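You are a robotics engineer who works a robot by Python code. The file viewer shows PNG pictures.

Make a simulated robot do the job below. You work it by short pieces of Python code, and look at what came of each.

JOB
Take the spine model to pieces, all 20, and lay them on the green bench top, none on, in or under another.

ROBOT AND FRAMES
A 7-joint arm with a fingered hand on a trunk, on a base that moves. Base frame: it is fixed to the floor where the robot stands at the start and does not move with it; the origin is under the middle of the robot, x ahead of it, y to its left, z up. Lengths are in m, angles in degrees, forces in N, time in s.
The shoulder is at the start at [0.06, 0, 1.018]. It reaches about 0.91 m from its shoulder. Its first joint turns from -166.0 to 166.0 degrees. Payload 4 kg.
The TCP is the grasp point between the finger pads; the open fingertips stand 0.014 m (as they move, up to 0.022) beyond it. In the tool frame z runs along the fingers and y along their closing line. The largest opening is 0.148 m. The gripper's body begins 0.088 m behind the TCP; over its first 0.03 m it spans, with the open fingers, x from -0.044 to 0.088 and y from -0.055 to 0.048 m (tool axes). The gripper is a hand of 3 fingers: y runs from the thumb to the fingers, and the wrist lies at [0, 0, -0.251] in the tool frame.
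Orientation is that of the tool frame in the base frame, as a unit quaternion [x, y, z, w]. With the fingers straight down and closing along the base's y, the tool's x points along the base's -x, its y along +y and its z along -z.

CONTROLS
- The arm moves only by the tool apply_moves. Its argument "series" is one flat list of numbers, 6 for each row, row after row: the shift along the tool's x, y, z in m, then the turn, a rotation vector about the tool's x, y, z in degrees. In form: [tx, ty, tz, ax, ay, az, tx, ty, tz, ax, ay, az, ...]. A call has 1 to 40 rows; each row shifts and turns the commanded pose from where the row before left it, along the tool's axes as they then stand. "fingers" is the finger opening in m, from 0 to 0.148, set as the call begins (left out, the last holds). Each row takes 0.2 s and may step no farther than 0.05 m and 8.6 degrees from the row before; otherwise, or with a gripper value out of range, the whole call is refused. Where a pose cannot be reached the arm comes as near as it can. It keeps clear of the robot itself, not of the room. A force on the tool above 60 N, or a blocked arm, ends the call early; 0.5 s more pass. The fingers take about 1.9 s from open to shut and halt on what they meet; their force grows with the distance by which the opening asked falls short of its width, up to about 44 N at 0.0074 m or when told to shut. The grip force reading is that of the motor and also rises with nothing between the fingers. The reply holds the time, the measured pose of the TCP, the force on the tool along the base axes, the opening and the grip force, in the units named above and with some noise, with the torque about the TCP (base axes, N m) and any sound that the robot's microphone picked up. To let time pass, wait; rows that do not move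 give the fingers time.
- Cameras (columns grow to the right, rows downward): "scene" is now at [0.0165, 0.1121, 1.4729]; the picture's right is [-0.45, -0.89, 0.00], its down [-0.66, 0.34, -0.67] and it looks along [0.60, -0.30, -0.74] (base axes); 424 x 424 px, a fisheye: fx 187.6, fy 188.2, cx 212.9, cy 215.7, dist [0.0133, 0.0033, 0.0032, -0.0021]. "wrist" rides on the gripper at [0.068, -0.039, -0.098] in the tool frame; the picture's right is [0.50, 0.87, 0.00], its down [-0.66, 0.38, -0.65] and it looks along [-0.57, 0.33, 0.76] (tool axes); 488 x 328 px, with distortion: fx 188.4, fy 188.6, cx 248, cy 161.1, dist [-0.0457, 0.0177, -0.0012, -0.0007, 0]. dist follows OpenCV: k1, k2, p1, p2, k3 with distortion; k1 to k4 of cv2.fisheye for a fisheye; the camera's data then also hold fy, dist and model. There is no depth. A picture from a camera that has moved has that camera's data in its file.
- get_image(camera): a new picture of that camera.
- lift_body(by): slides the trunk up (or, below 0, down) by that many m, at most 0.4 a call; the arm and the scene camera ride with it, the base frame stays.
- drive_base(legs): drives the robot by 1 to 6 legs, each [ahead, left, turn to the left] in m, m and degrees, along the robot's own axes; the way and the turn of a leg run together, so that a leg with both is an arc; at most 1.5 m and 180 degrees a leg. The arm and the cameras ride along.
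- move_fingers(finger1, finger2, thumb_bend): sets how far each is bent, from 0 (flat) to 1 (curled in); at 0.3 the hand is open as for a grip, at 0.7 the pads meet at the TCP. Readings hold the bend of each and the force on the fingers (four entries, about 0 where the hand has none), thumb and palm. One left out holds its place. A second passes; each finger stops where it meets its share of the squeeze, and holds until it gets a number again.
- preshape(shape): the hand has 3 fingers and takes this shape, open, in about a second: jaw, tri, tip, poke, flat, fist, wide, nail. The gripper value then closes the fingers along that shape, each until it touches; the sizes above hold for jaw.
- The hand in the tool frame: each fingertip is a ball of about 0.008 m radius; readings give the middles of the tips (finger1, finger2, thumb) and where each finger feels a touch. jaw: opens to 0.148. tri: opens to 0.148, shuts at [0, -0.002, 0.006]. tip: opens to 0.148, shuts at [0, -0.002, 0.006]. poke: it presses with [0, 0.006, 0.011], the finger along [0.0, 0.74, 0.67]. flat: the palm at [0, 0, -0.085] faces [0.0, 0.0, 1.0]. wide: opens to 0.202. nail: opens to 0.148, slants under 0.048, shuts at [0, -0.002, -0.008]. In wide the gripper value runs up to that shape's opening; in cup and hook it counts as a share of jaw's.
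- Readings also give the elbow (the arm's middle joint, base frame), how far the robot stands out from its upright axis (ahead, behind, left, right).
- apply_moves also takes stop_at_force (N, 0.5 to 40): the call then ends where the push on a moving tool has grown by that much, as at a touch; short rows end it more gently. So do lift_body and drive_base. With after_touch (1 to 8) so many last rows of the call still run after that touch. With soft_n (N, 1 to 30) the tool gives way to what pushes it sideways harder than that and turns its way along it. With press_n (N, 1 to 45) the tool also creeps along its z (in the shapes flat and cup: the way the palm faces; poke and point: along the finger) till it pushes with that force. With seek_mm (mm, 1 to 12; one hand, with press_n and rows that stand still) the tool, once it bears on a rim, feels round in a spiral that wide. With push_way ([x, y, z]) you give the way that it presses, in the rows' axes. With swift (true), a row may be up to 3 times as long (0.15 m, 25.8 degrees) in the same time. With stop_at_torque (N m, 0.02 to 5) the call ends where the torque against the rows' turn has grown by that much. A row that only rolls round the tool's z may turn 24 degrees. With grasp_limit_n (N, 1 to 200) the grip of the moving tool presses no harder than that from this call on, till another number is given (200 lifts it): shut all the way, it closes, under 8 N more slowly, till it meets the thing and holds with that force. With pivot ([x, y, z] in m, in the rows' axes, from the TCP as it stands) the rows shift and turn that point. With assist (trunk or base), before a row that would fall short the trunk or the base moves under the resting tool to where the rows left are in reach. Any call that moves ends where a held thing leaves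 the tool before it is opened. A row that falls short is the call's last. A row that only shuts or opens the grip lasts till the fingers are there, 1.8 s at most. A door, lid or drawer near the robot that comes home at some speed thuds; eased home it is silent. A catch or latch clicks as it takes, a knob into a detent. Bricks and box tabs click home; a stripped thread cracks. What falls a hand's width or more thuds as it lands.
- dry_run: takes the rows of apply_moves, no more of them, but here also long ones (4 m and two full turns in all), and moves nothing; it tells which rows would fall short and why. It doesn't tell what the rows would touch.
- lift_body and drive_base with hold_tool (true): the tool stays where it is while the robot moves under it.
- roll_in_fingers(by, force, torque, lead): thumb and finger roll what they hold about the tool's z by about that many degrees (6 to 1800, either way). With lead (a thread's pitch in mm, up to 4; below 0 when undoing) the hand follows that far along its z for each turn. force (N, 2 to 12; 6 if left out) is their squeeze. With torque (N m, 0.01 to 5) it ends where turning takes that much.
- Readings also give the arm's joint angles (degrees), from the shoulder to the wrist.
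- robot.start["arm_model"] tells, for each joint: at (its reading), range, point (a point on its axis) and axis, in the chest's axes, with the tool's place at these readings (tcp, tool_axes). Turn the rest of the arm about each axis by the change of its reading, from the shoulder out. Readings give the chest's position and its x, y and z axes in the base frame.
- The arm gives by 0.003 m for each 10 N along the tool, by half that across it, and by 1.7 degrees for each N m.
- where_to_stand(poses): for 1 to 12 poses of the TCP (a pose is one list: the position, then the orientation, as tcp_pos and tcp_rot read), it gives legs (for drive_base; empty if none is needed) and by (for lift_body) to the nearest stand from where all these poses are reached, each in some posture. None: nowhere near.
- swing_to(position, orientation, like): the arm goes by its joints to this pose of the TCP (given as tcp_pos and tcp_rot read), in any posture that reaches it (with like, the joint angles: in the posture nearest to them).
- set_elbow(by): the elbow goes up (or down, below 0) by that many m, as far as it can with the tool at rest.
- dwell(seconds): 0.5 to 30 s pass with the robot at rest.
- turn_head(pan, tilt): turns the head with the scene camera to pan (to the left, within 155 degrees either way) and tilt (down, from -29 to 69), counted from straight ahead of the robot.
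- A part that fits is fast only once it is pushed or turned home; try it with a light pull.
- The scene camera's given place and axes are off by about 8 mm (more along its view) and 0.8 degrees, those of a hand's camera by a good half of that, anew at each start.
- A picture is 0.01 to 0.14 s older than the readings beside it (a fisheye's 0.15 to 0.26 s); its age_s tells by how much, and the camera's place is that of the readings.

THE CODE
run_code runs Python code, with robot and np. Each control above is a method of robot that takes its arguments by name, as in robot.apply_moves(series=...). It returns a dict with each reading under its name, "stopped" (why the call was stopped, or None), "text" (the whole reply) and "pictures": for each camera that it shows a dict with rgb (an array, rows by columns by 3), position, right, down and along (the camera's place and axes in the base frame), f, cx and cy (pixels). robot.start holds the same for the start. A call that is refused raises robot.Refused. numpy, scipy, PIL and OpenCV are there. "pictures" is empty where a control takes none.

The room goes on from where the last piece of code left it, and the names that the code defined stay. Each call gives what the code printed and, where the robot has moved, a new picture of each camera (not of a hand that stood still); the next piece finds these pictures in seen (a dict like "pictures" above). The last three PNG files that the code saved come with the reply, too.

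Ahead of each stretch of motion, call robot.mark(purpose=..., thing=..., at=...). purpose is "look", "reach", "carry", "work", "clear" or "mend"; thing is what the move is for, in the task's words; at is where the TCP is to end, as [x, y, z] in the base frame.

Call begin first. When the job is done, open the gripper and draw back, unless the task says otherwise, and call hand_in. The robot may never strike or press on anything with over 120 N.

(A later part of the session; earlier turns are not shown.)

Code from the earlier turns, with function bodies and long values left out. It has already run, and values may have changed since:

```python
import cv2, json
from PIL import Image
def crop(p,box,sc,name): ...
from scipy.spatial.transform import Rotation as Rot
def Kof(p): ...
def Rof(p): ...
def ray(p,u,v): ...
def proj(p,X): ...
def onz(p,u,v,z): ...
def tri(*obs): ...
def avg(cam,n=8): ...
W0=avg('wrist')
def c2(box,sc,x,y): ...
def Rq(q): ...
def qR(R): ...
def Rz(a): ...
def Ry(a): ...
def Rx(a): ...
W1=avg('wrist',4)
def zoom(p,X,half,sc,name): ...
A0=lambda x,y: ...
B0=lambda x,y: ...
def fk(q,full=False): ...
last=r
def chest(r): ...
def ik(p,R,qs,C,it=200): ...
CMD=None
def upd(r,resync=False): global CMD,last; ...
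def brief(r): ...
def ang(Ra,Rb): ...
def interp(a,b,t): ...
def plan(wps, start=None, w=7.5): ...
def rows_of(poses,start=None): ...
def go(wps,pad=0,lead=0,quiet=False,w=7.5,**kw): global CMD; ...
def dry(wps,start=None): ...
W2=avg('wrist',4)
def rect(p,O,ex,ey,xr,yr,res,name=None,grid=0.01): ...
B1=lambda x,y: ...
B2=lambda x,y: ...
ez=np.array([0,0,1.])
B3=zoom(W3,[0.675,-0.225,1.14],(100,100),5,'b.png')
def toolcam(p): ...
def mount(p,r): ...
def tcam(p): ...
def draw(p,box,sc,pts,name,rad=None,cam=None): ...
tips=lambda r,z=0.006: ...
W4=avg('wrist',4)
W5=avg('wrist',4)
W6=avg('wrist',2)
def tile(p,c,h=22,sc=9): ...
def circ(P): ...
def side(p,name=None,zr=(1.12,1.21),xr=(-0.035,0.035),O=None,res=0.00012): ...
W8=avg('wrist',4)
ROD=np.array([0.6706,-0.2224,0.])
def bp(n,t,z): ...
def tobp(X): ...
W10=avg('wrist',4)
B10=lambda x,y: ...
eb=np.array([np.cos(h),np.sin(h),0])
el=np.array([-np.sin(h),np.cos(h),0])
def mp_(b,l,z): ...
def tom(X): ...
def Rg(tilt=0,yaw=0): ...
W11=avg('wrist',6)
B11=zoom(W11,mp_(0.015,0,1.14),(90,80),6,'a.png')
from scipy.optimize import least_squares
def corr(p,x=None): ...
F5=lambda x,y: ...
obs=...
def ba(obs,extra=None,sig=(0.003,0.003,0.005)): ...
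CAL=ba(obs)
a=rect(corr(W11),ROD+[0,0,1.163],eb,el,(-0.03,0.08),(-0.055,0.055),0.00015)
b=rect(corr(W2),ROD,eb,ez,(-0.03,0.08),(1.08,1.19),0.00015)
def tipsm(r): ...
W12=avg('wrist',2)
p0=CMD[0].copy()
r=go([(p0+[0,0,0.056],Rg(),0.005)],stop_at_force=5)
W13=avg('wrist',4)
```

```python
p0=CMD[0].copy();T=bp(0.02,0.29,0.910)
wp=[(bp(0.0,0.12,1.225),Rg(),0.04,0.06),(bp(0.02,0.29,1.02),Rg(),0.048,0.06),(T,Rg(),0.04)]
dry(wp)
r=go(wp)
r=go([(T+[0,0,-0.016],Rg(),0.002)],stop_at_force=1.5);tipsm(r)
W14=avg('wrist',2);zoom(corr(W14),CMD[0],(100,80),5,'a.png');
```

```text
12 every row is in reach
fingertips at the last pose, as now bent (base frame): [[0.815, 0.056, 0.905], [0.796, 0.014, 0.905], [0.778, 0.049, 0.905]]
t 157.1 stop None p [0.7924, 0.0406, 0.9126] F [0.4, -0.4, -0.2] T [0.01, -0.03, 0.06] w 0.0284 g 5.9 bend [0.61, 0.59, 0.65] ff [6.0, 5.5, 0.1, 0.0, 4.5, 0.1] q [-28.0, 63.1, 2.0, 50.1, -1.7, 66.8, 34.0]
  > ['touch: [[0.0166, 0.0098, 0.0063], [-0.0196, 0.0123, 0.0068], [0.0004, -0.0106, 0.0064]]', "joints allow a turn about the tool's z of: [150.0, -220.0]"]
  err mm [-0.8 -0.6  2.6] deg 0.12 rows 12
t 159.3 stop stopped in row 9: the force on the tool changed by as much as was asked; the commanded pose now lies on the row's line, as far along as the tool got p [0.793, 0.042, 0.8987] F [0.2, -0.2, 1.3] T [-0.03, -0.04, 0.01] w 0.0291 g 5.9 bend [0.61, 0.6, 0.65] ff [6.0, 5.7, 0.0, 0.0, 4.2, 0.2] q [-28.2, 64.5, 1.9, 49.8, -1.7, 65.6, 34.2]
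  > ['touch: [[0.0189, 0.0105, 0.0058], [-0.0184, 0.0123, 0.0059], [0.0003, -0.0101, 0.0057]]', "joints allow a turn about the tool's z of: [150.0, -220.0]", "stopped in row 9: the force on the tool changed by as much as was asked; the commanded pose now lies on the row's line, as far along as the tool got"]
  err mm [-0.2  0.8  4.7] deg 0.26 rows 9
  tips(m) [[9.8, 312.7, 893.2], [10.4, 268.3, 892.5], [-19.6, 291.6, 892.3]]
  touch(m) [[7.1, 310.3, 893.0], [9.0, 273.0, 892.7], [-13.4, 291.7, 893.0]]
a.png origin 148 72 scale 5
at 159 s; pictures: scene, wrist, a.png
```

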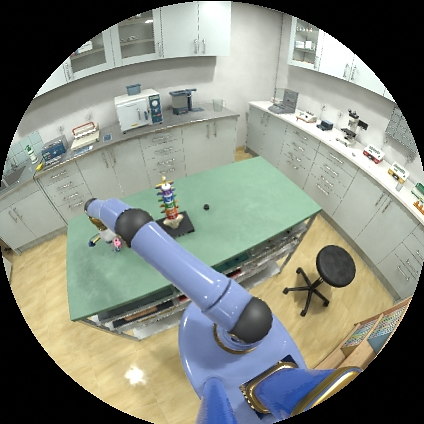

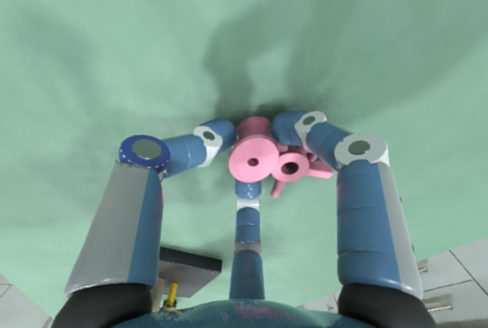

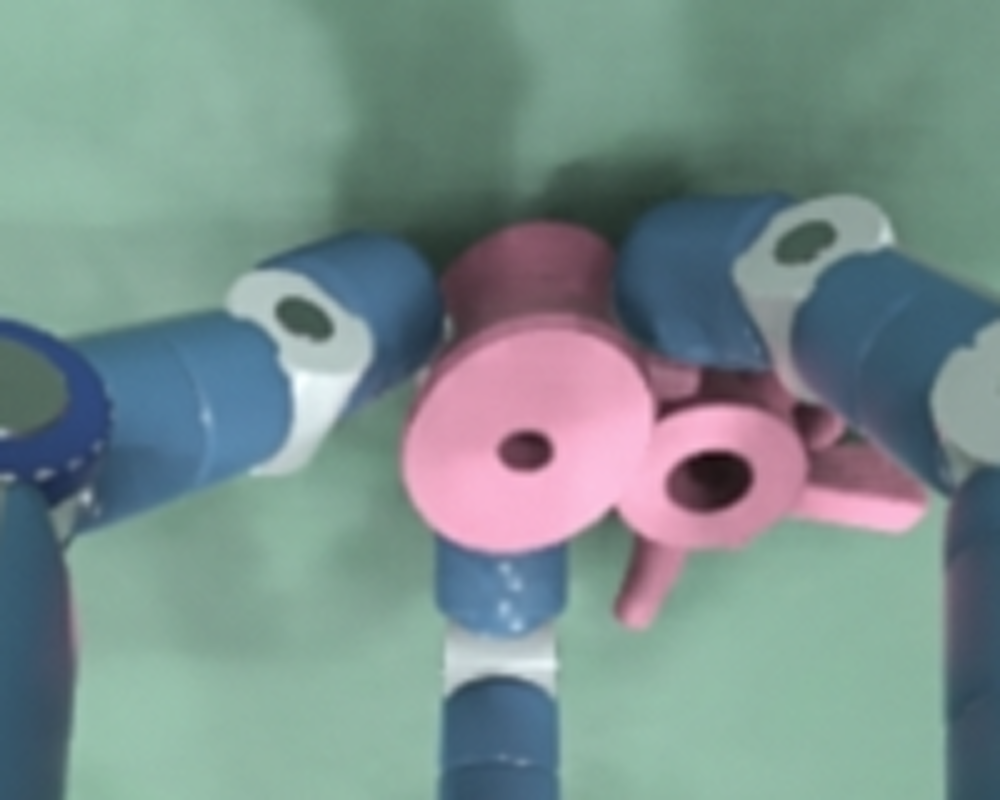

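```python
robot.mark(purpose="clear",thing="pink vertebra T12",at=list(CMD[0]))
r=upd(robot.apply_moves(series=[0]*6,fingers=0.052));brief(r)
robot.mark(purpose="look",thing="height of the green bench top",at=list(CMD[0]+[0,0,-0.005]))
r=go([(CMD[0]+[0,0,-0.011],Rg(),0.0012)],stop_at_force=1.5);tipsm(r)
W15=avg('wrist',4);zoom(corr(W15),CMD[0],(100,80),5,'a.png');
Image.fromarray(rect(corr(W13),ROD+[0,0,1.1435],eb,el,(-0.03,0.06),(-0.03,0.06),0.0001)).save('b.png')
```

```text
t 160.8 stop None p [0.793, 0.0421, 0.8982] F [-0.5, 0.0, -0.6] T [0.01, 0.02, 0.02] w 0.0525 g 0.0 bend [0.56, 0.56, 0.56] ff [0.0, 0.0, 0.0, 0.0, 0.0, 0.0] q [-28.2, 64.6, 1.9, 49.8, -1.7, 65.6, 34.2]
  > ['mean force: [0.04, 0.12, 0.73]', "joints allow a turn about the tool's z of: [150.0, -220.0]"]
t 162.4 stop stopped in row 6: the force on the tool changed by as much as was asked; the commanded pose now lies on the row's line, as far along as the tool got p [0.7937, 0.0425, 0.8963] F [-0.1, 0.6, 1.4] T [-0.01, -0.04, -0.03] w 0.0523 g 0.0 bend [0.56, 0.56, 0.56] ff [0.5, 0.6, 0.0, 0.0, 0.0, 0.1] q [-28.2, 65.1, 1.9, 49.4, -1.8, 65.5, 34.1]
  > ['touch: [[0.0287, 0.0168, 0.0152], [-0.0292, 0.016, 0.0151], -]', "joints allow a turn about the tool's z of: [150.0, -220.0]", "stopped in row 6: the force on the tool changed by as much as was asked; the commanded pose now lies on the row's line, as far along as the tool got"]
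  err mm [0.7 0.5 8.6] deg 0.26 rows 11
  tips(m) [[14.5, 321.1, 890.1], [14.4, 262.9, 889.9], [-37.2, 292.5, 889.8]]
  touch(m) [[13.9, 320.9, 881.2], [13.1, 263.0, 881.1], None]
a.png origin 147 71 scale 5
at 162 s; pictures: scene, wrist, a.png, b.png
```

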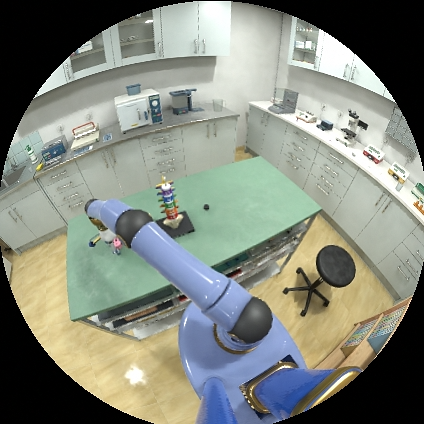

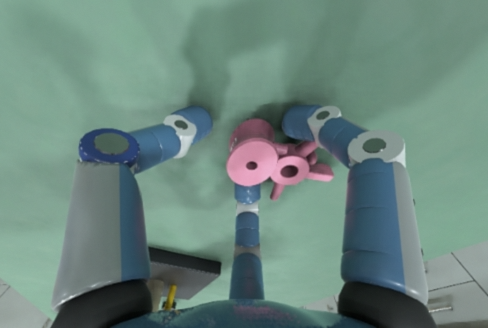

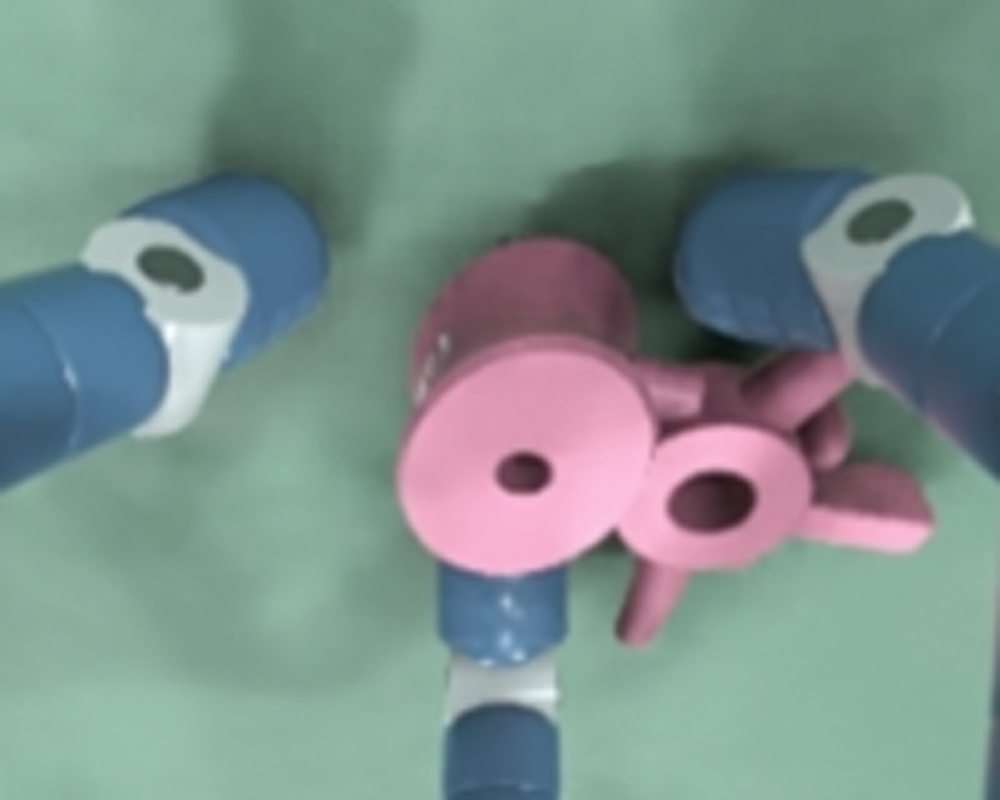

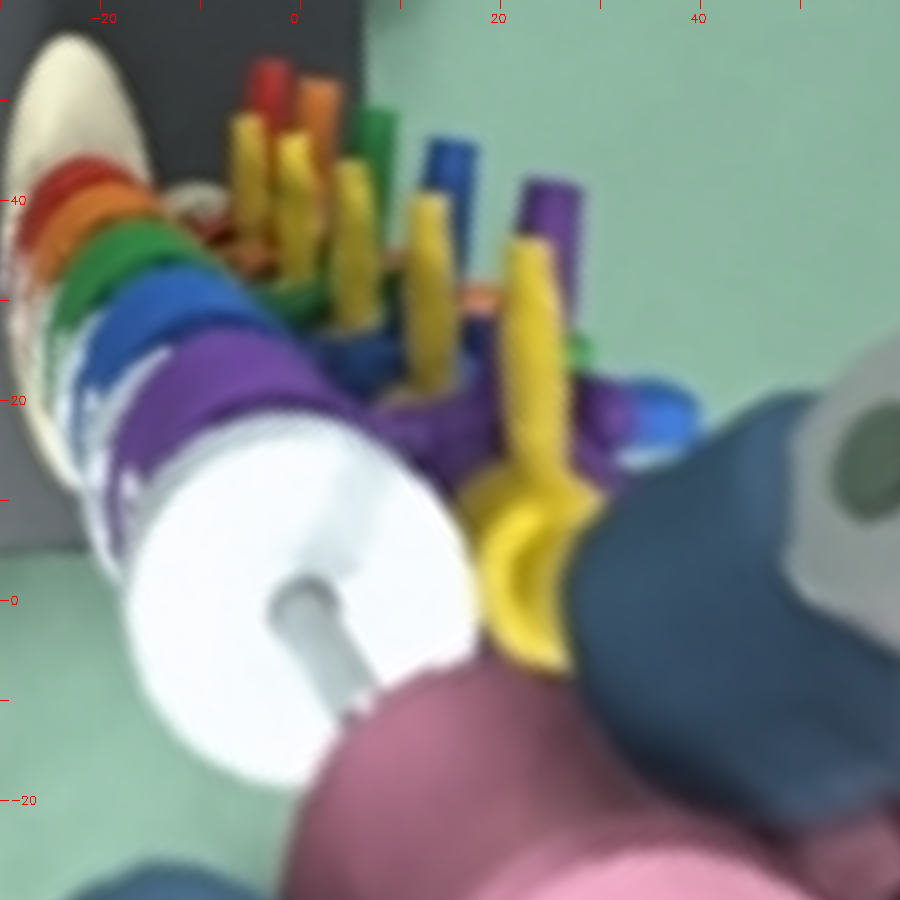

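```python
ZB=0.881
def tcpQ(Q,R): return np.array(Q)-0.006*R[:,2]
ZV={'L1':1.1096,'L2':1.0742,'L3':1.0388,'L4':1.0034,'L5':0.968}
R1=Rg(22);G=tcpQ(mp_(-0.0105,-0.0005,ZV['L1']+0.0140),R1)
robot.mark(purpose="reach",thing="purple vertebra L1",at=list(G))
p0=CMD[0].copy()
wp=[(p0+[0,0,0.05],Rg(),0.03,0.02),(G-0.085*eb+0.09*el+0.03*ez,Rg(18),0.048,0.06),(G-0.055*eb+0.03*ez,R1,0.035,0.025),(G,R1,0.018)]
dry(wp)
r=go(wp,fingers=0.064,pad=1);tipsm(r)
W16=avg('wrist',4);B16=zoom(corr(W16),mp_(0.01,0,1.13),(90,80),6,'a.png');
S16=avg('scene',2);zoom(S16,mp_(0,0,1.15),(50,60),8,'b.png');
```

```text
15 every row is in reach
fingertips at the last pose, as now bent (base frame): [[0.688, -0.199, 1.13], [0.663, -0.251, 1.13], [0.633, -0.205, 1.111]]
t 165.8 stop None p [0.6608, -0.2179, 1.1297] F [0.5, -0.5, 0.5] T [0.03, 0.0, 0.0] w 0.0644 g 0.1 bend [0.53, 0.53, 0.53] ff [0.1, 0.0, 0.0, 0.0, 0.0, 0.1] q [-10.6, 14.1, -9.0, 99.2, -0.5, 45.4, 6.7]
  > ["joints allow a turn about the tool's z of: [210.0, -190.0]"]
  err mm [ 1.9 -0.5  0.5] deg 0.43 rows 16
  tips(m) [[10.2, 35.5, 1131.6], [10.1, -35.2, 1131.7], [-45.7, -0.4, 1109.0]]
a.png origin 183 76 scale 6
b.png origin 117 124 scale 8
at 166 s; pictures: scene, wrist, a.png, b.png
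```

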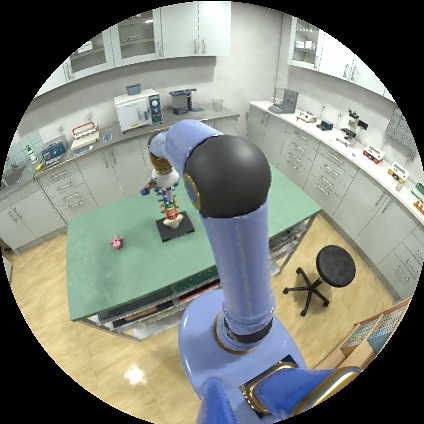

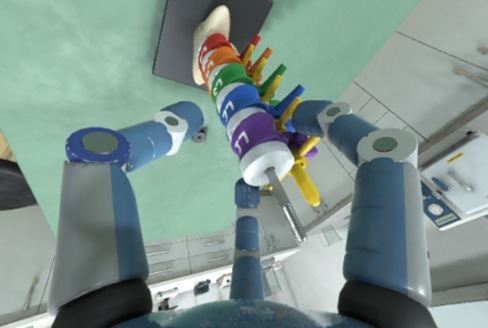

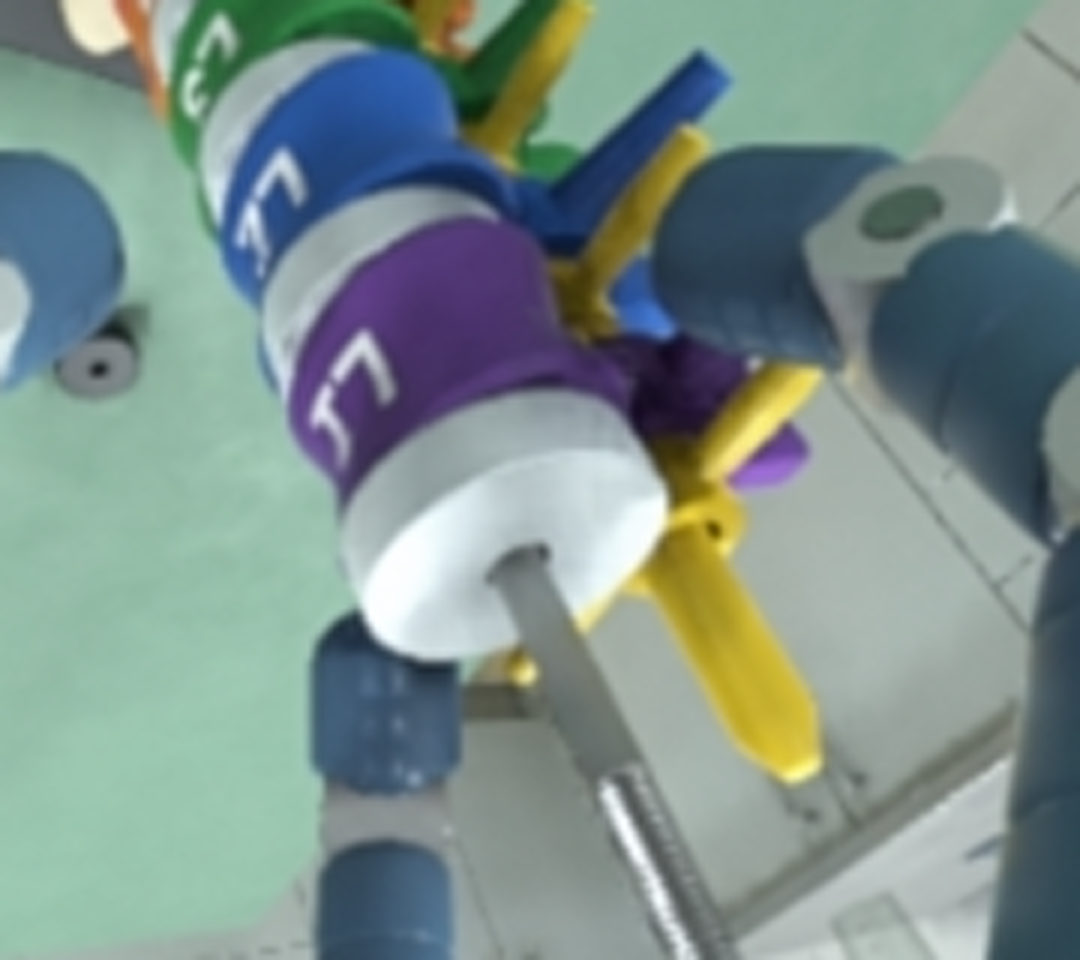

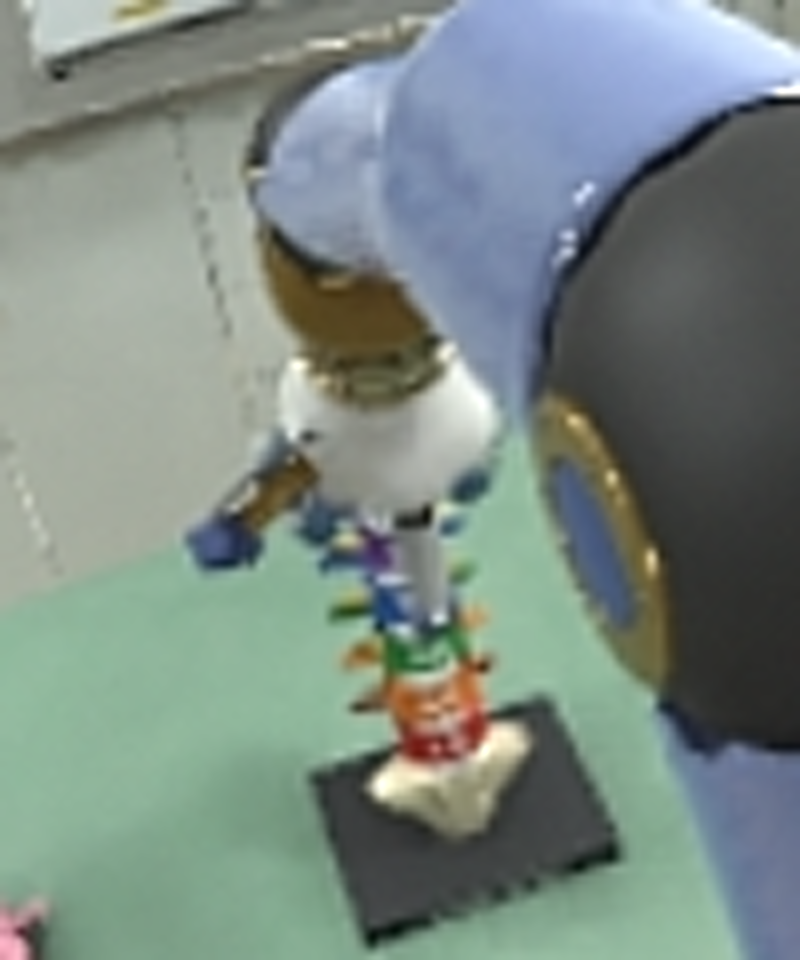

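```python
def ell(b,l,z,rb,rl,f=None):
    t=np.linspace(0,2*np.pi,60);f=f or mp_
    return np.array([f(b+rb*np.cos(a),l+rl*np.sin(a),z) for a in t])
def over(p,X,half,sc,curves,name):
    u,v=proj(p,X)[0];hx,hy=half;H,Wd=p['rgb'].shape[:2]
    x0=int(max(0,min(Wd-2*hx,u-hx)));y0=int(max(0,min(H-2*hy,v-hy)))
    c=cv2.resize(p['rgb'][y0:y0+2*hy,x0:x0+2*hx],None,fx=sc,fy=sc,interpolation=cv2.INTER_CUBIC)
    for cu in curves: cv2.polylines(c,[((proj(p,cu)-[x0,y0]+.5)*sc-.5).astype(np.int32)],False,(255,0,0),1)
    Image.fromarray(c).save(name);print(name,'origin',x0,y0,'scale',sc)
    return lambda x,y:c2((x0,y0),sc,x,y)
def level(zv):
    return [ell(0,0,zv+0.0354,.0175,.0175),ell(0,0,zv+0.026,.0175,.0175),ell(0,0,zv,.0155,.020),ell(0.0265,0,zv+0.0315,.009,.009),np.array([mp_(0,0,zv+.035),mp_(0,0,1.189)]),np.array([mp_(0.0265,0,zv+.035),mp_(0.0265,0,1.170)])]
B16=over(corr(W16),mp_(0.01,0,1.145),(70,80),7,level(ZV['L1']),'a.png')
print(tom(tri((corr(W16),*c2((183,76),6,797,775)),(corr(W11),*B11(633,612)),(corr(W2),*B2(535,945)))[0]))
```

```text
a.png origin 211 93 scale 7
[ 0.0267 -0.0001  1.1695]
at 166 s; pictures: a.png
```

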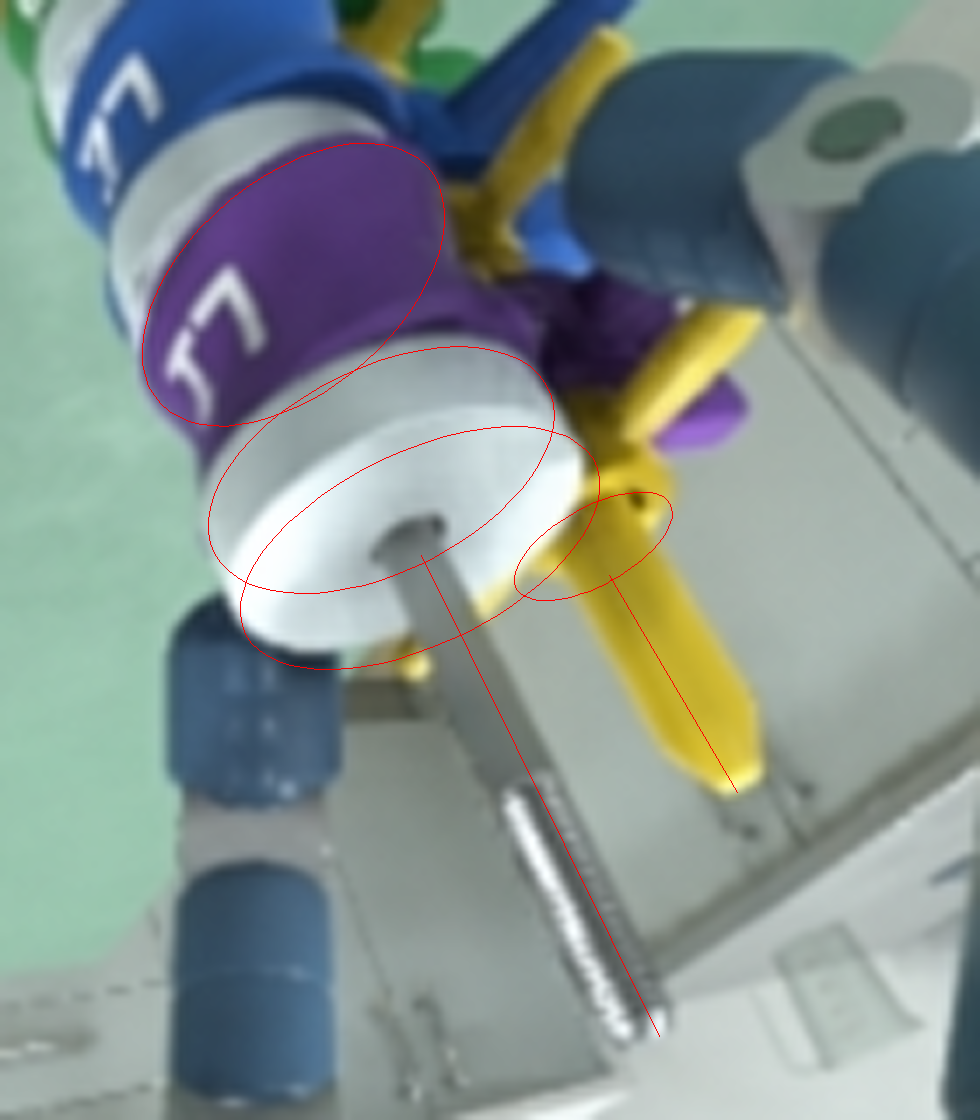

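```python
r=upd(robot.apply_moves(series=[0]*6,fingers=0.0,grasp_limit_n=7));brief(r);tipsm(r)
W17=avg('wrist',2);over(corr(W17),mp_(0.01,0,1.135),(70,70),6,[],'a.png');
```

```text
t 168.5 stop None p [0.6606, -0.2175, 1.1296] F [0.0, 0.1, 0.7] T [-0.01, 0.02, 0.01] w 0.0283 g 6.8 bend [0.59, 0.58, 0.67] ff [6.1, 6.4, 0.0, 0.0, 5.3, 0.0] q [-10.6, 14.0, -9.0, 99.3, -0.5, 45.2, 6.8]
  > ['mean force: [-0.08, 0.3, 0.03]', 'touch: [[0.0203, 0.0131, 0.005], [-0.0213, 0.013, 0.005], [-0.0006, -0.0076, 0.0071]]', "joints allow a turn about the tool's z of: [210.0, -190.0]"]
  tips(m) [[4.0, 27.0, 1129.0], [4.4, -26.3, 1130.7], [-21.1, -0.5, 1121.0]]
  touch(m) [[2.9, 20.4, 1129.8], [2.8, -21.2, 1129.9], [-15.5, -0.5, 1120.2]]
a.png origin 206 92 scale 6
at 168 s; pictures: scene, wrist, a.png
```

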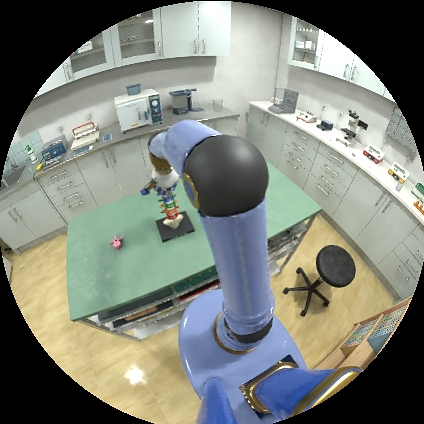

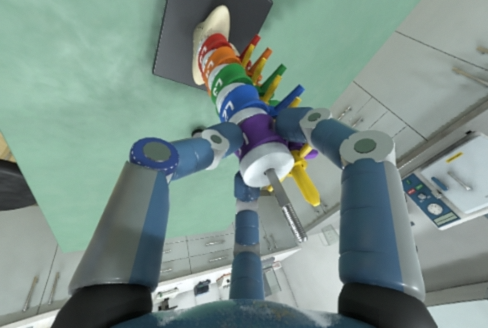

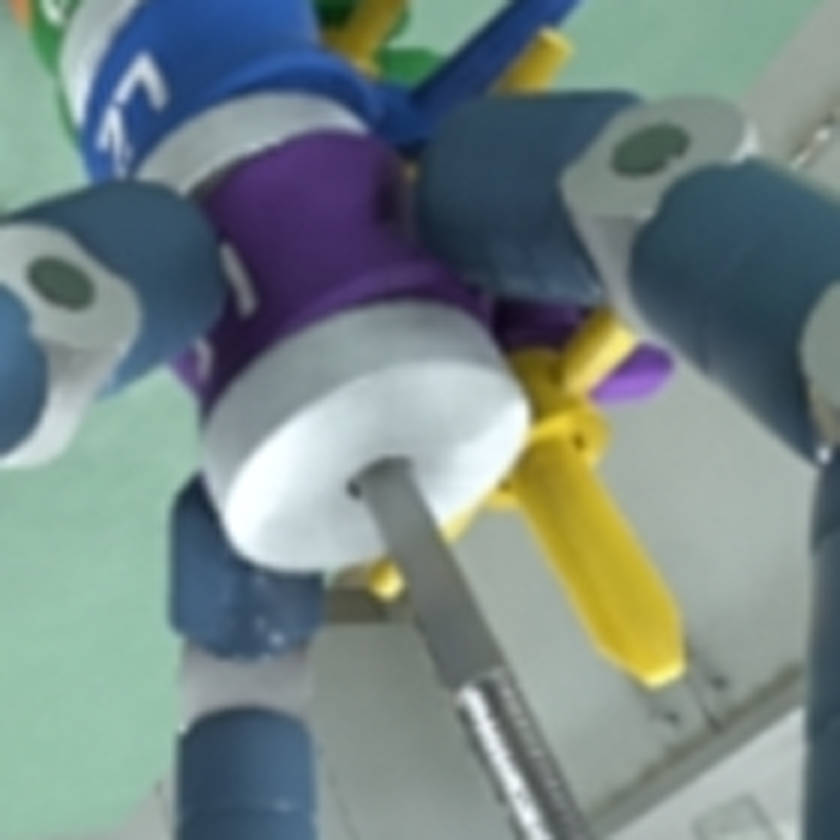

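```python
robot.mark(purpose="carry",thing="purple vertebra L1 with its disc and nerve",at=list(bp(0.0,0.18,0.901)))
p0=CMD[0].copy();zg=last['tcp_pos'][2]
r=go([(p0+[0,0,0.092],R1,0.005)],stop_at_force=5);tipsm(r)
W18=avg('wrist',3);B18=zoom(corr(W18),mp_(0.01,0,1.2),(90,90),5,'a.png');
```

```text
t 172.8 stop None p [0.6582, -0.2174, 1.2239] F [-0.1, 0.9, -0.8] T [0.0, 0.01, -0.02] w 0.0279 g 6.9 bend [0.59, 0.58, 0.67] ff [6.4, 6.4, 0.1, 0.0, 3.8, 0.0] q [-10.4, 11.3, -8.9, 86.1, -0.8, 61.0, 6.4]
  > ['touch: [[0.0202, 0.0134, 0.0046], [-0.0212, 0.0138, 0.005], [-0.0011, -0.006, 0.0071]]', "joints allow a turn about the tool's z of: [170.0, -180.0]"]
  err mm [-0.7 -0.   2.7] deg 0.25 rows 20
  tips(m) [[1.8, 26.1, 1223.3], [4.2, -28.2, 1224.2], [-23.3, -1.5, 1215.3]]
  touch(m) [[0.8, 19.4, 1224.6], [1.4, -22.0, 1224.5], [-16.3, -2.0, 1215.1]]
a.png origin 173 42 scale 5
at 173 s; pictures: scene, wrist, a.png
```

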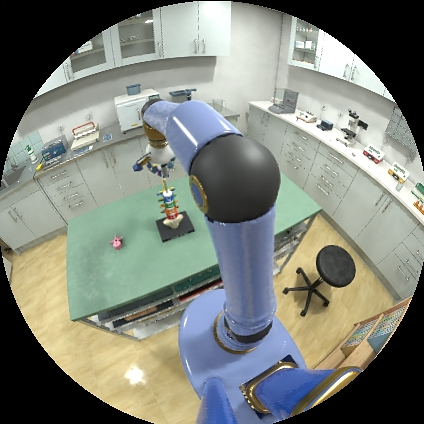

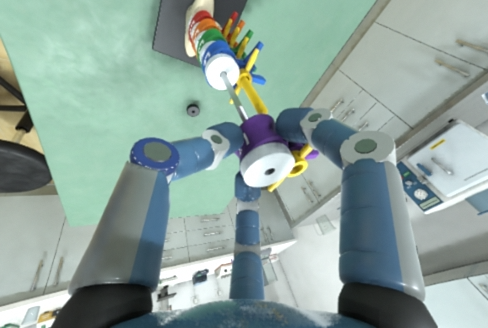

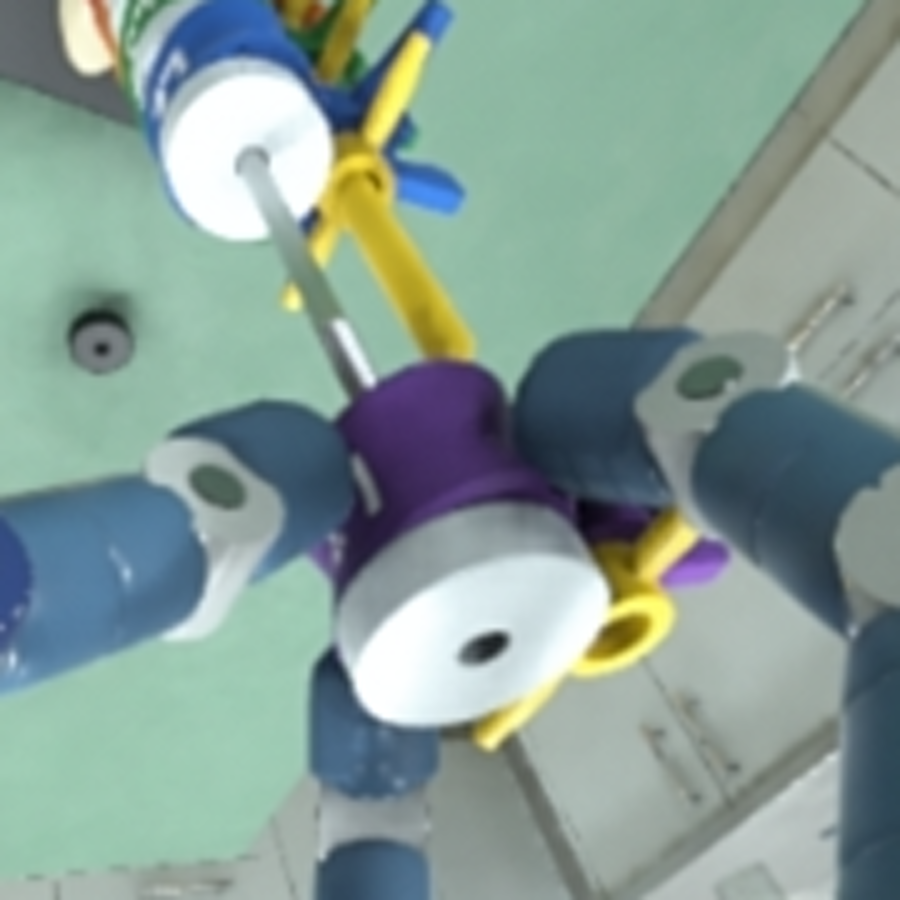

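```python
def setdown(T,R,drop=0.014,F=1.5,step=0.002):
    return go([(np.array(T)+[0,0,-drop],R,step)],stop_at_force=F)
T=bp(0.0,0.18,0.908)
wp=[(bp(-0.01,0.17,1.225),R1,0.033,0.08),(T+[0,0,0.06],R1,0.04,0.03),(T,R1,0.025)]
r=go(wp)
r=setdown(T,R1);tipsm(r)
W19=avg('wrist',2);zoom(corr(W19),CMD[0]+0.015*eb,(80,70),6,'a.png');
```

```text
t 176.1 stop None p [0.735, -0.0551, 0.907] F [0.0, 0.1, -1.0] T [0.02, 0.01, 0.02] w 0.0281 g 6.9 bend [0.59, 0.58, 0.67] ff [7.1, 7.3, 0.1, 0.0, 3.3, 0.0] q [-30.7, 41.5, -8.2, 99.5, -15.2, 20.9, 43.0]
  > ['touch: [[0.0204, 0.0142, 0.0051], [-0.0211, 0.0138, 0.0044], [-0.0008, -0.0059, 0.0071]]', "joints allow a turn about the tool's z of: [190.0, -250.0]"]
  err mm [-0.1 -0.7 -1. ] deg 0.25 rows 14
t 177.8 stop stopped in row 6: the force on the tool changed by as much as was asked; the commanded pose now lies on the row's line, as far along as the tool got p [0.7351, -0.0555, 0.9007] F [0.0, -0.1, 1.0] T [-0.01, 0.01, 0.03] w 0.0279 g 7.2 bend [0.59, 0.58, 0.67] ff [7.0, 7.5, 0.1, 0.1, 3.2, 0.1] q [-30.8, 42.3, -8.3, 99.5, -15.2, 20.2, 43.2]
  > ['touch: [[0.0201, 0.0139, 0.0047], [-0.021, 0.0142, 0.0051], [-0.0008, -0.0055, 0.008]]', "joints allow a turn about the tool's z of: [190.0, -250.0]", "stopped in row 6: the force on the tool changed by as much as was asked; the commanded pose now lies on the row's line, as far along as the tool got"]
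  err mm [-0.  -1.1  6.7] deg 0.25 rows 8
  tips(m) [[2.6, 202.9, 900.3], [3.4, 151.1, 901.0], [-22.8, 178.7, 891.4]]
  touch(m) [[1.0, 198.5, 901.4], [1.5, 157.4, 901.3], [-15.8, 177.6, 891.2]]
a.png origin 185 85 scale 6
at 178 s; pictures: scene, wrist, a.png
```

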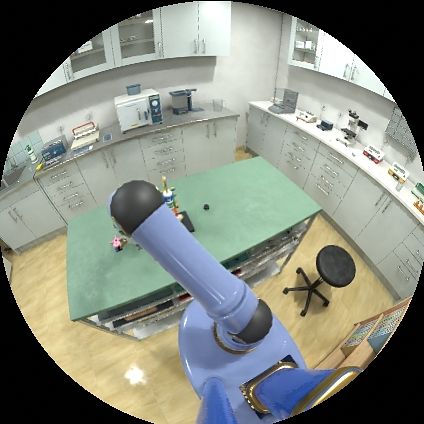

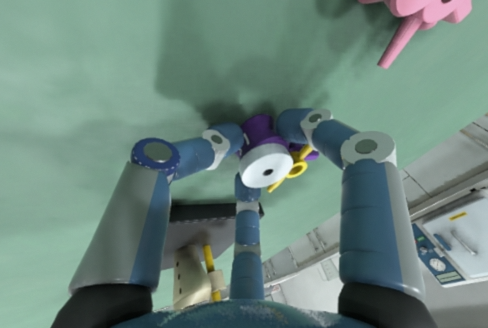

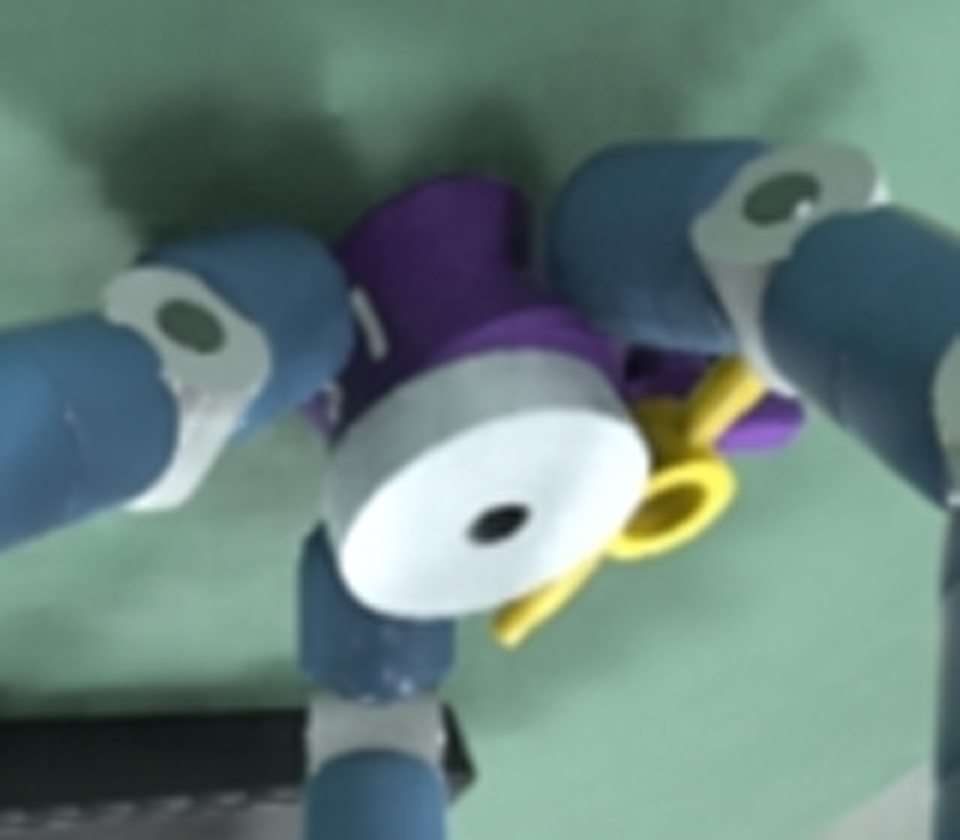

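```python
def release_tilted(d=0.035,dt=0.012):
    b=last['bend'];return upd(robot.move_fingers(finger1=b[0]-d,finger2=b[1]-d,thumb_bend=b[2]-dt))
robot.mark(purpose="clear",thing="purple vertebra L1",at=list(CMD[0]))
V=np.array(last['tcp_pos'])-(np.array([0.6606,-0.2175,1.1296])-mp_(-0.001,-0.0005,1.109));V[2]=0;print(tom(V),tobp(V))
r=release_tilted();brief(r);tipsm(r)
W20=avg('wrist',3)
def loc(V,yaw=0):
    a=Rz(yaw)@eb;b_=Rz(yaw)@el
    return lambda b,l,z:np.array([V[0],V[1],0])+b*a+l*b_+z*ez
f=loc(V)
cur=[ell(0,0,ZB+0.034,.0175,.0175,f),ell(0,0,ZB,.0155,.020,f),ell(0.0275,0,ZB+0.030,.009,.009,f)]
B20=over(corr(W20),f(0.01,0,0.91),(70,60),7,cur,'a.png')
```

```text
[-0.0035  0.1778  0.    ] [0.0105 0.1775 0.    ]
t 179.1 stop None p [0.7351, -0.0554, 0.9011] F [0.4, -0.6, 2.0] T [-0.02, 0.01, 0.02] w 0.0311 g 1.1 bend [0.55, 0.54, 0.65] ff [0.0, 0.0, 0.0, 0.0, 1.7, 0.0] q [-30.8, 42.3, -8.3, 99.5, -15.2, 20.2, 43.2]
  > ['mean force: [0.12, 0.03, 0.28]', 'touch: [-, -, [0.0006, -0.019, 0.0154]]']
  tips(m) [[3.8, 207.9, 903.2], [6.2, 146.3, 902.3], [-26.3, 178.1, 889.4]]
  touch(m) [None, None, [-25.6, 179.0, 879.7]]
a.png origin 205 106 scale 7
at 179 s; pictures: scene, wrist, a.png
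```

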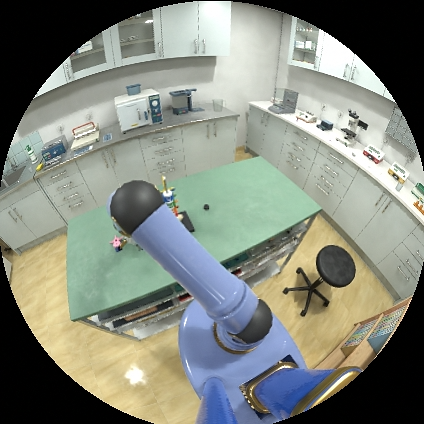

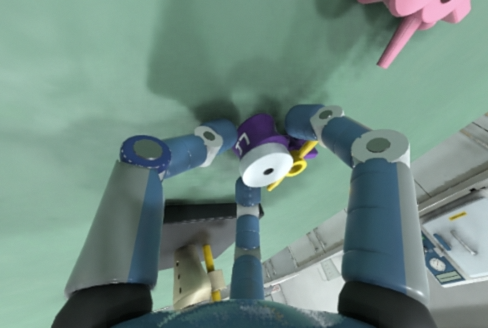

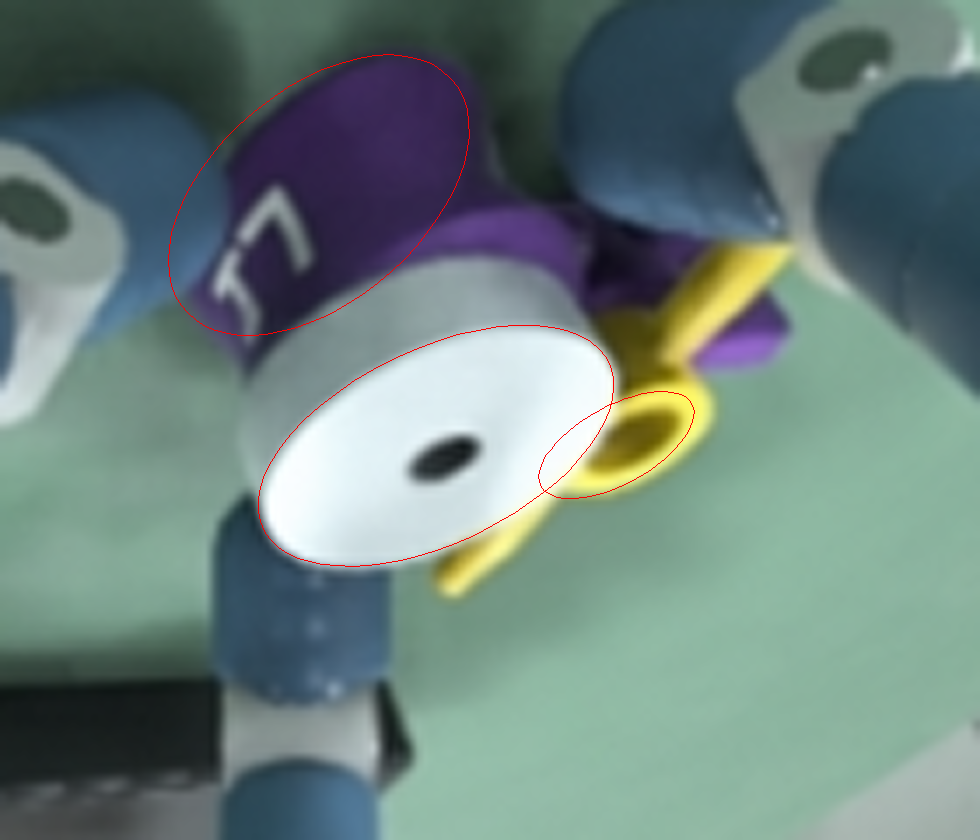

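```python
def settle(T,R,tol=0.0009):
    # one correcting row if the arm rests off its aim
    global CMD
    e=np.array(T)-np.array(last['tcp_pos'])
    return rows_of([(CMD[0]+e,R)]) if np.linalg.norm(e)>tol else None
def grip(F,**kw):
    r=upd(robot.apply_moves(series=[0]*6,fingers=0.0,grasp_limit_n=F,**kw));brief(r);return r
def tipsl(r,V,yaw=0):
    R=Rq(r['tcp_rot']);p=np.array(r['tcp_pos']);a=Rz(yaw)@eb;b_=Rz(yaw)@el
    g=lambda t:[round(float(x)*1000,1) for x in ((p+R@np.array(t)-V)@a,(p+R@np.array(t)-V)@b_,(p+R@np.array(t))[2]-ZB)]
    print('  tips(loc)',[g(t) for t in r['fingertips']])
    if r.get('touch'): print('  touch(loc)',[None if t is None or len(t)!=3 else g(t) for t in r['touch']])
Gd=f(-0.006,0,0.9200)
robot.mark(purpose="reach",thing="white disc on L1",at=list(Gd))
p0=CMD[0].copy()
r=go([(p0+0.012*ez-0.004*eb,Rg(15),0.007,0.005),(Gd,Rg(),0.01)],fingers=0.05,pad=1);tipsl(r,V)
W21=avg('wrist',3)
B21=over(corr(W21),f(0.01,0,0.91),(70,60),7,cur,'a.png')
```

```text
t 180.5 stop None p [0.7391, -0.0566, 0.9189] F [-1.0, 0.2, 0.6] T [-0.04, 0.01, -0.01] w 0.0519 g 0.1 bend [0.56, 0.56, 0.56] ff [0.0, 0.0, 0.1, 0.0, 0.0, 0.0] q [-16.6, 50.5, 5.5, 74.3, -5.2, 55.3, 27.6]
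  > ["joints allow a turn about the tool's z of: [180.0, -230.0]"]
  err mm [ 0.5  1.2 -1.1] deg 0.37 rows 6
  tips(loc) [[11.0, 30.9, 33.5], [10.5, -27.3, 31.8], [-38.5, 1.4, 31.9]]
a.png origin 196 91 scale 7
at 181 s; pictures: scene, wrist, a.png
```

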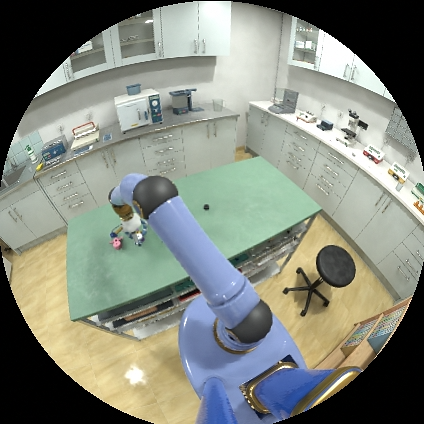

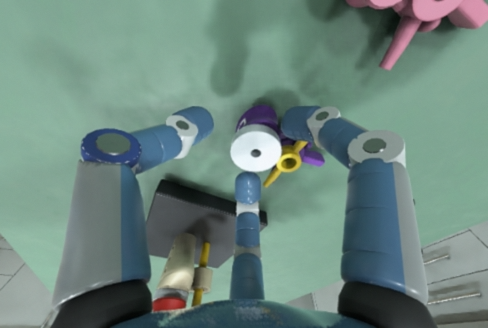

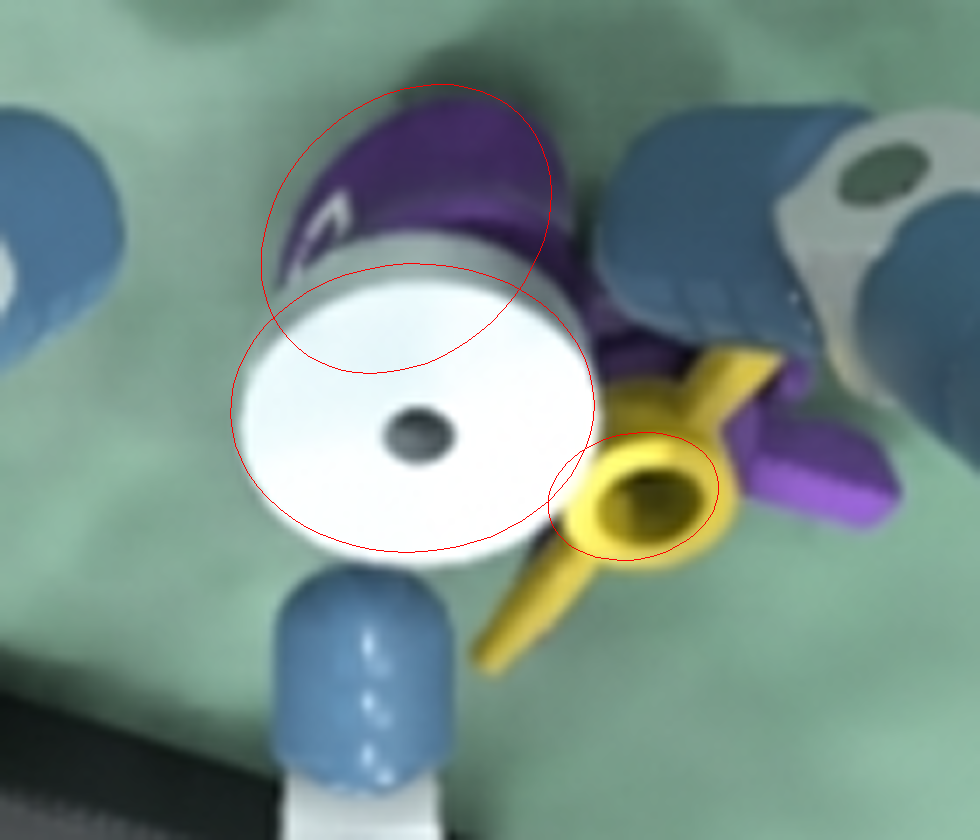

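```python
r=grip(4);tipsl(r,V)
W22=avg('wrist',3)
B22=over(corr(W22),f(0.01,0,0.91),(70,60),7,[],'a.png')
```

```text
t 182.3 stop None p [0.739, -0.0566, 0.919] F [0.7, -0.8, 0.8] T [-0.01, -0.02, -0.01] w 0.0291 g 4.0 bend [0.6, 0.6, 0.65] ff [3.6, 4.1, 0.1, 0.0, 2.1, 0.0] q [-16.6, 50.4, 5.4, 74.5, -5.2, 55.1, 27.7]
  > ['mean force: [0.07, -0.02, 0.13]', 'touch: [[0.017, 0.0118, 0.0058], [-0.0175, 0.0108, 0.0065], [-0.0011, -0.0111, 0.0052]]', "joints allow a turn about the tool's z of: [180.0, -230.0]"]
  tips(loc) [[7.1, 23.6, 32.3], [5.4, -22.0, 32.2], [-22.4, 2.2, 33.0]]
  touch(loc) [[5.8, 18.2, 32.2], [4.6, -16.3, 31.6], [-17.2, 0.3, 32.8]]
a.png origin 196 91 scale 7
at 182 s; pictures: scene, wrist, a.png
```

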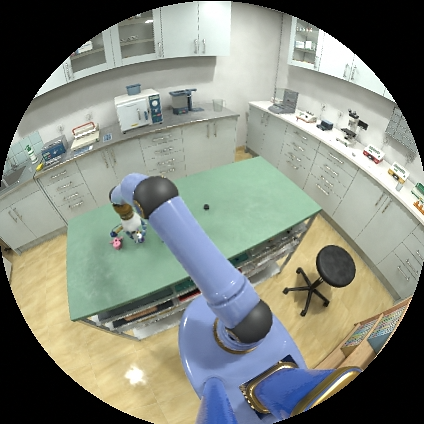

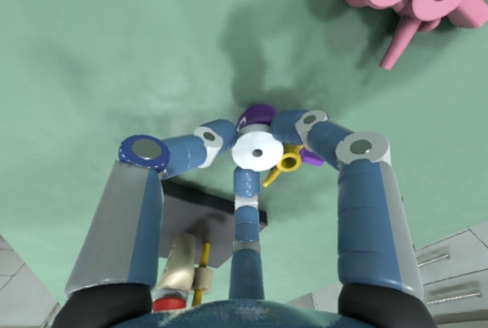

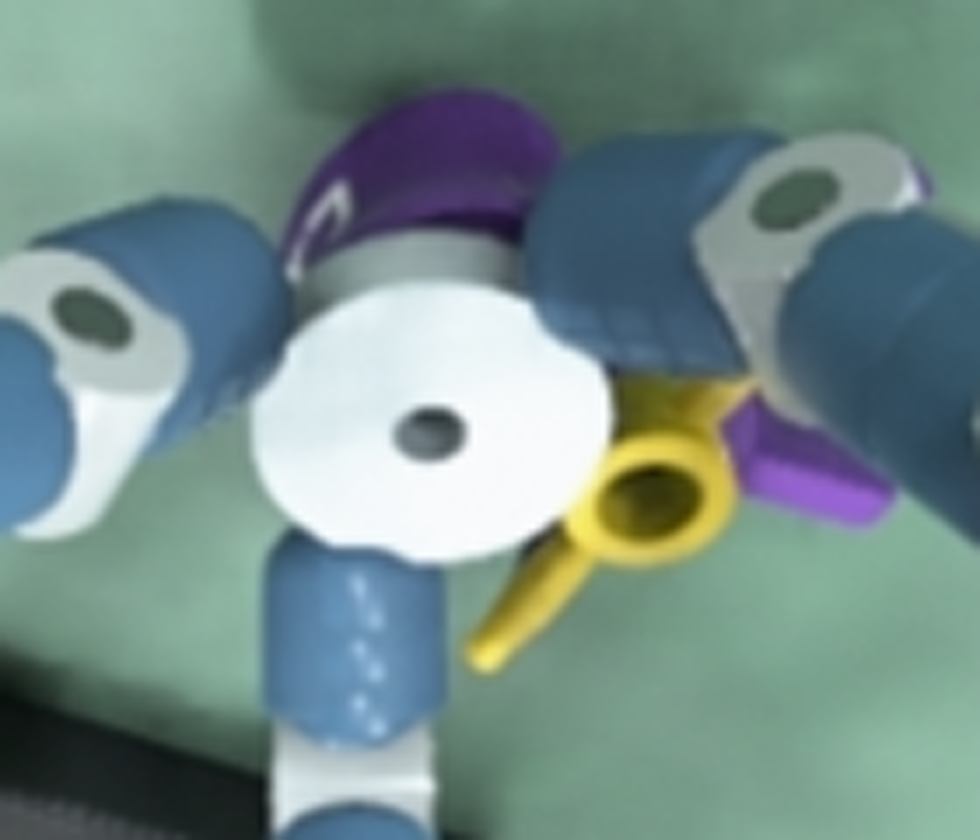

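```python
def locp(X,V,yaw=0): a=Rz(yaw)@eb;b_=Rz(yaw)@el;d=X-V;return np.array([d@a,d@b_,X[2]-ZB])*1000
for nm,a,b in [('collar',(643,440),(650,502)),('prong tip R',(450,585),(488,662)),('disc',(445,458),(420,435))]:
    X,e=tri((corr(W20),*B20(*a)),(corr(W21),*B21(*b)));print(nm,locp(X,V),e)
robot.mark(purpose="carry",thing="white disc from L1",at=list(bp(-0.155,0.18,0.897)))
p0=CMD[0].copy();T=bp(-0.155,0.18,0.8975)
r=go([(p0+0.014*ez,Rg(),0.012,0.007),(T+0.03*ez,Rg(0,50),0.04,0.02),(T,Rg(0,60),0.012)]);tipsl(r,V)
W23=avg('wrist',3)
zoom(corr(W23),CMD[0]+0.03*eb,(100,90),5,'a.png');
```

```text
collar [28.6592  1.8401 31.0065] [0.0006, 0.0006]
prong tip R [ 31.7737 -33.5836  24.88  ] [0.0002, 0.0002]
disc [ 2.0146 -1.4285 33.092 ] [0.0003, 0.0003]
t 184.9 stop None p [0.5913, 0.0017, 0.8948] F [0.2, -0.6, 0.3] T [-0.04, -0.01, -0.02] w 0.0267 g 3.0 bend [0.6, 0.6, 0.65] ff [2.9, 3.1, 0.0, 0.0, 1.9, 0.0] q [-12.2, 34.9, 18.6, 113.4, -18.8, 34.5, -12.3]
  > ['touch: [[0.0173, 0.013, 0.0056], [-0.0172, 0.0113, 0.0059], [-0.0017, -0.0097, 0.0063]]', "joints allow a turn about the tool's z of: [250.0, -200.0]"]
  err mm [ 0.9  0.5 -2.7] deg 0.12 rows 11
  tips(loc) [[-178.7, 12.5, 7.4], [-138.7, -11.2, 7.9], [-172.4, -23.8, 7.5]]
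  touch(loc) [[-173.0, 10.3, 8.2], [-144.0, -8.5, 7.9], [-167.9, -18.9, 7.5]]
a.png origin 146 95 scale 5
at 185 s; pictures: scene, wrist, a.png
```

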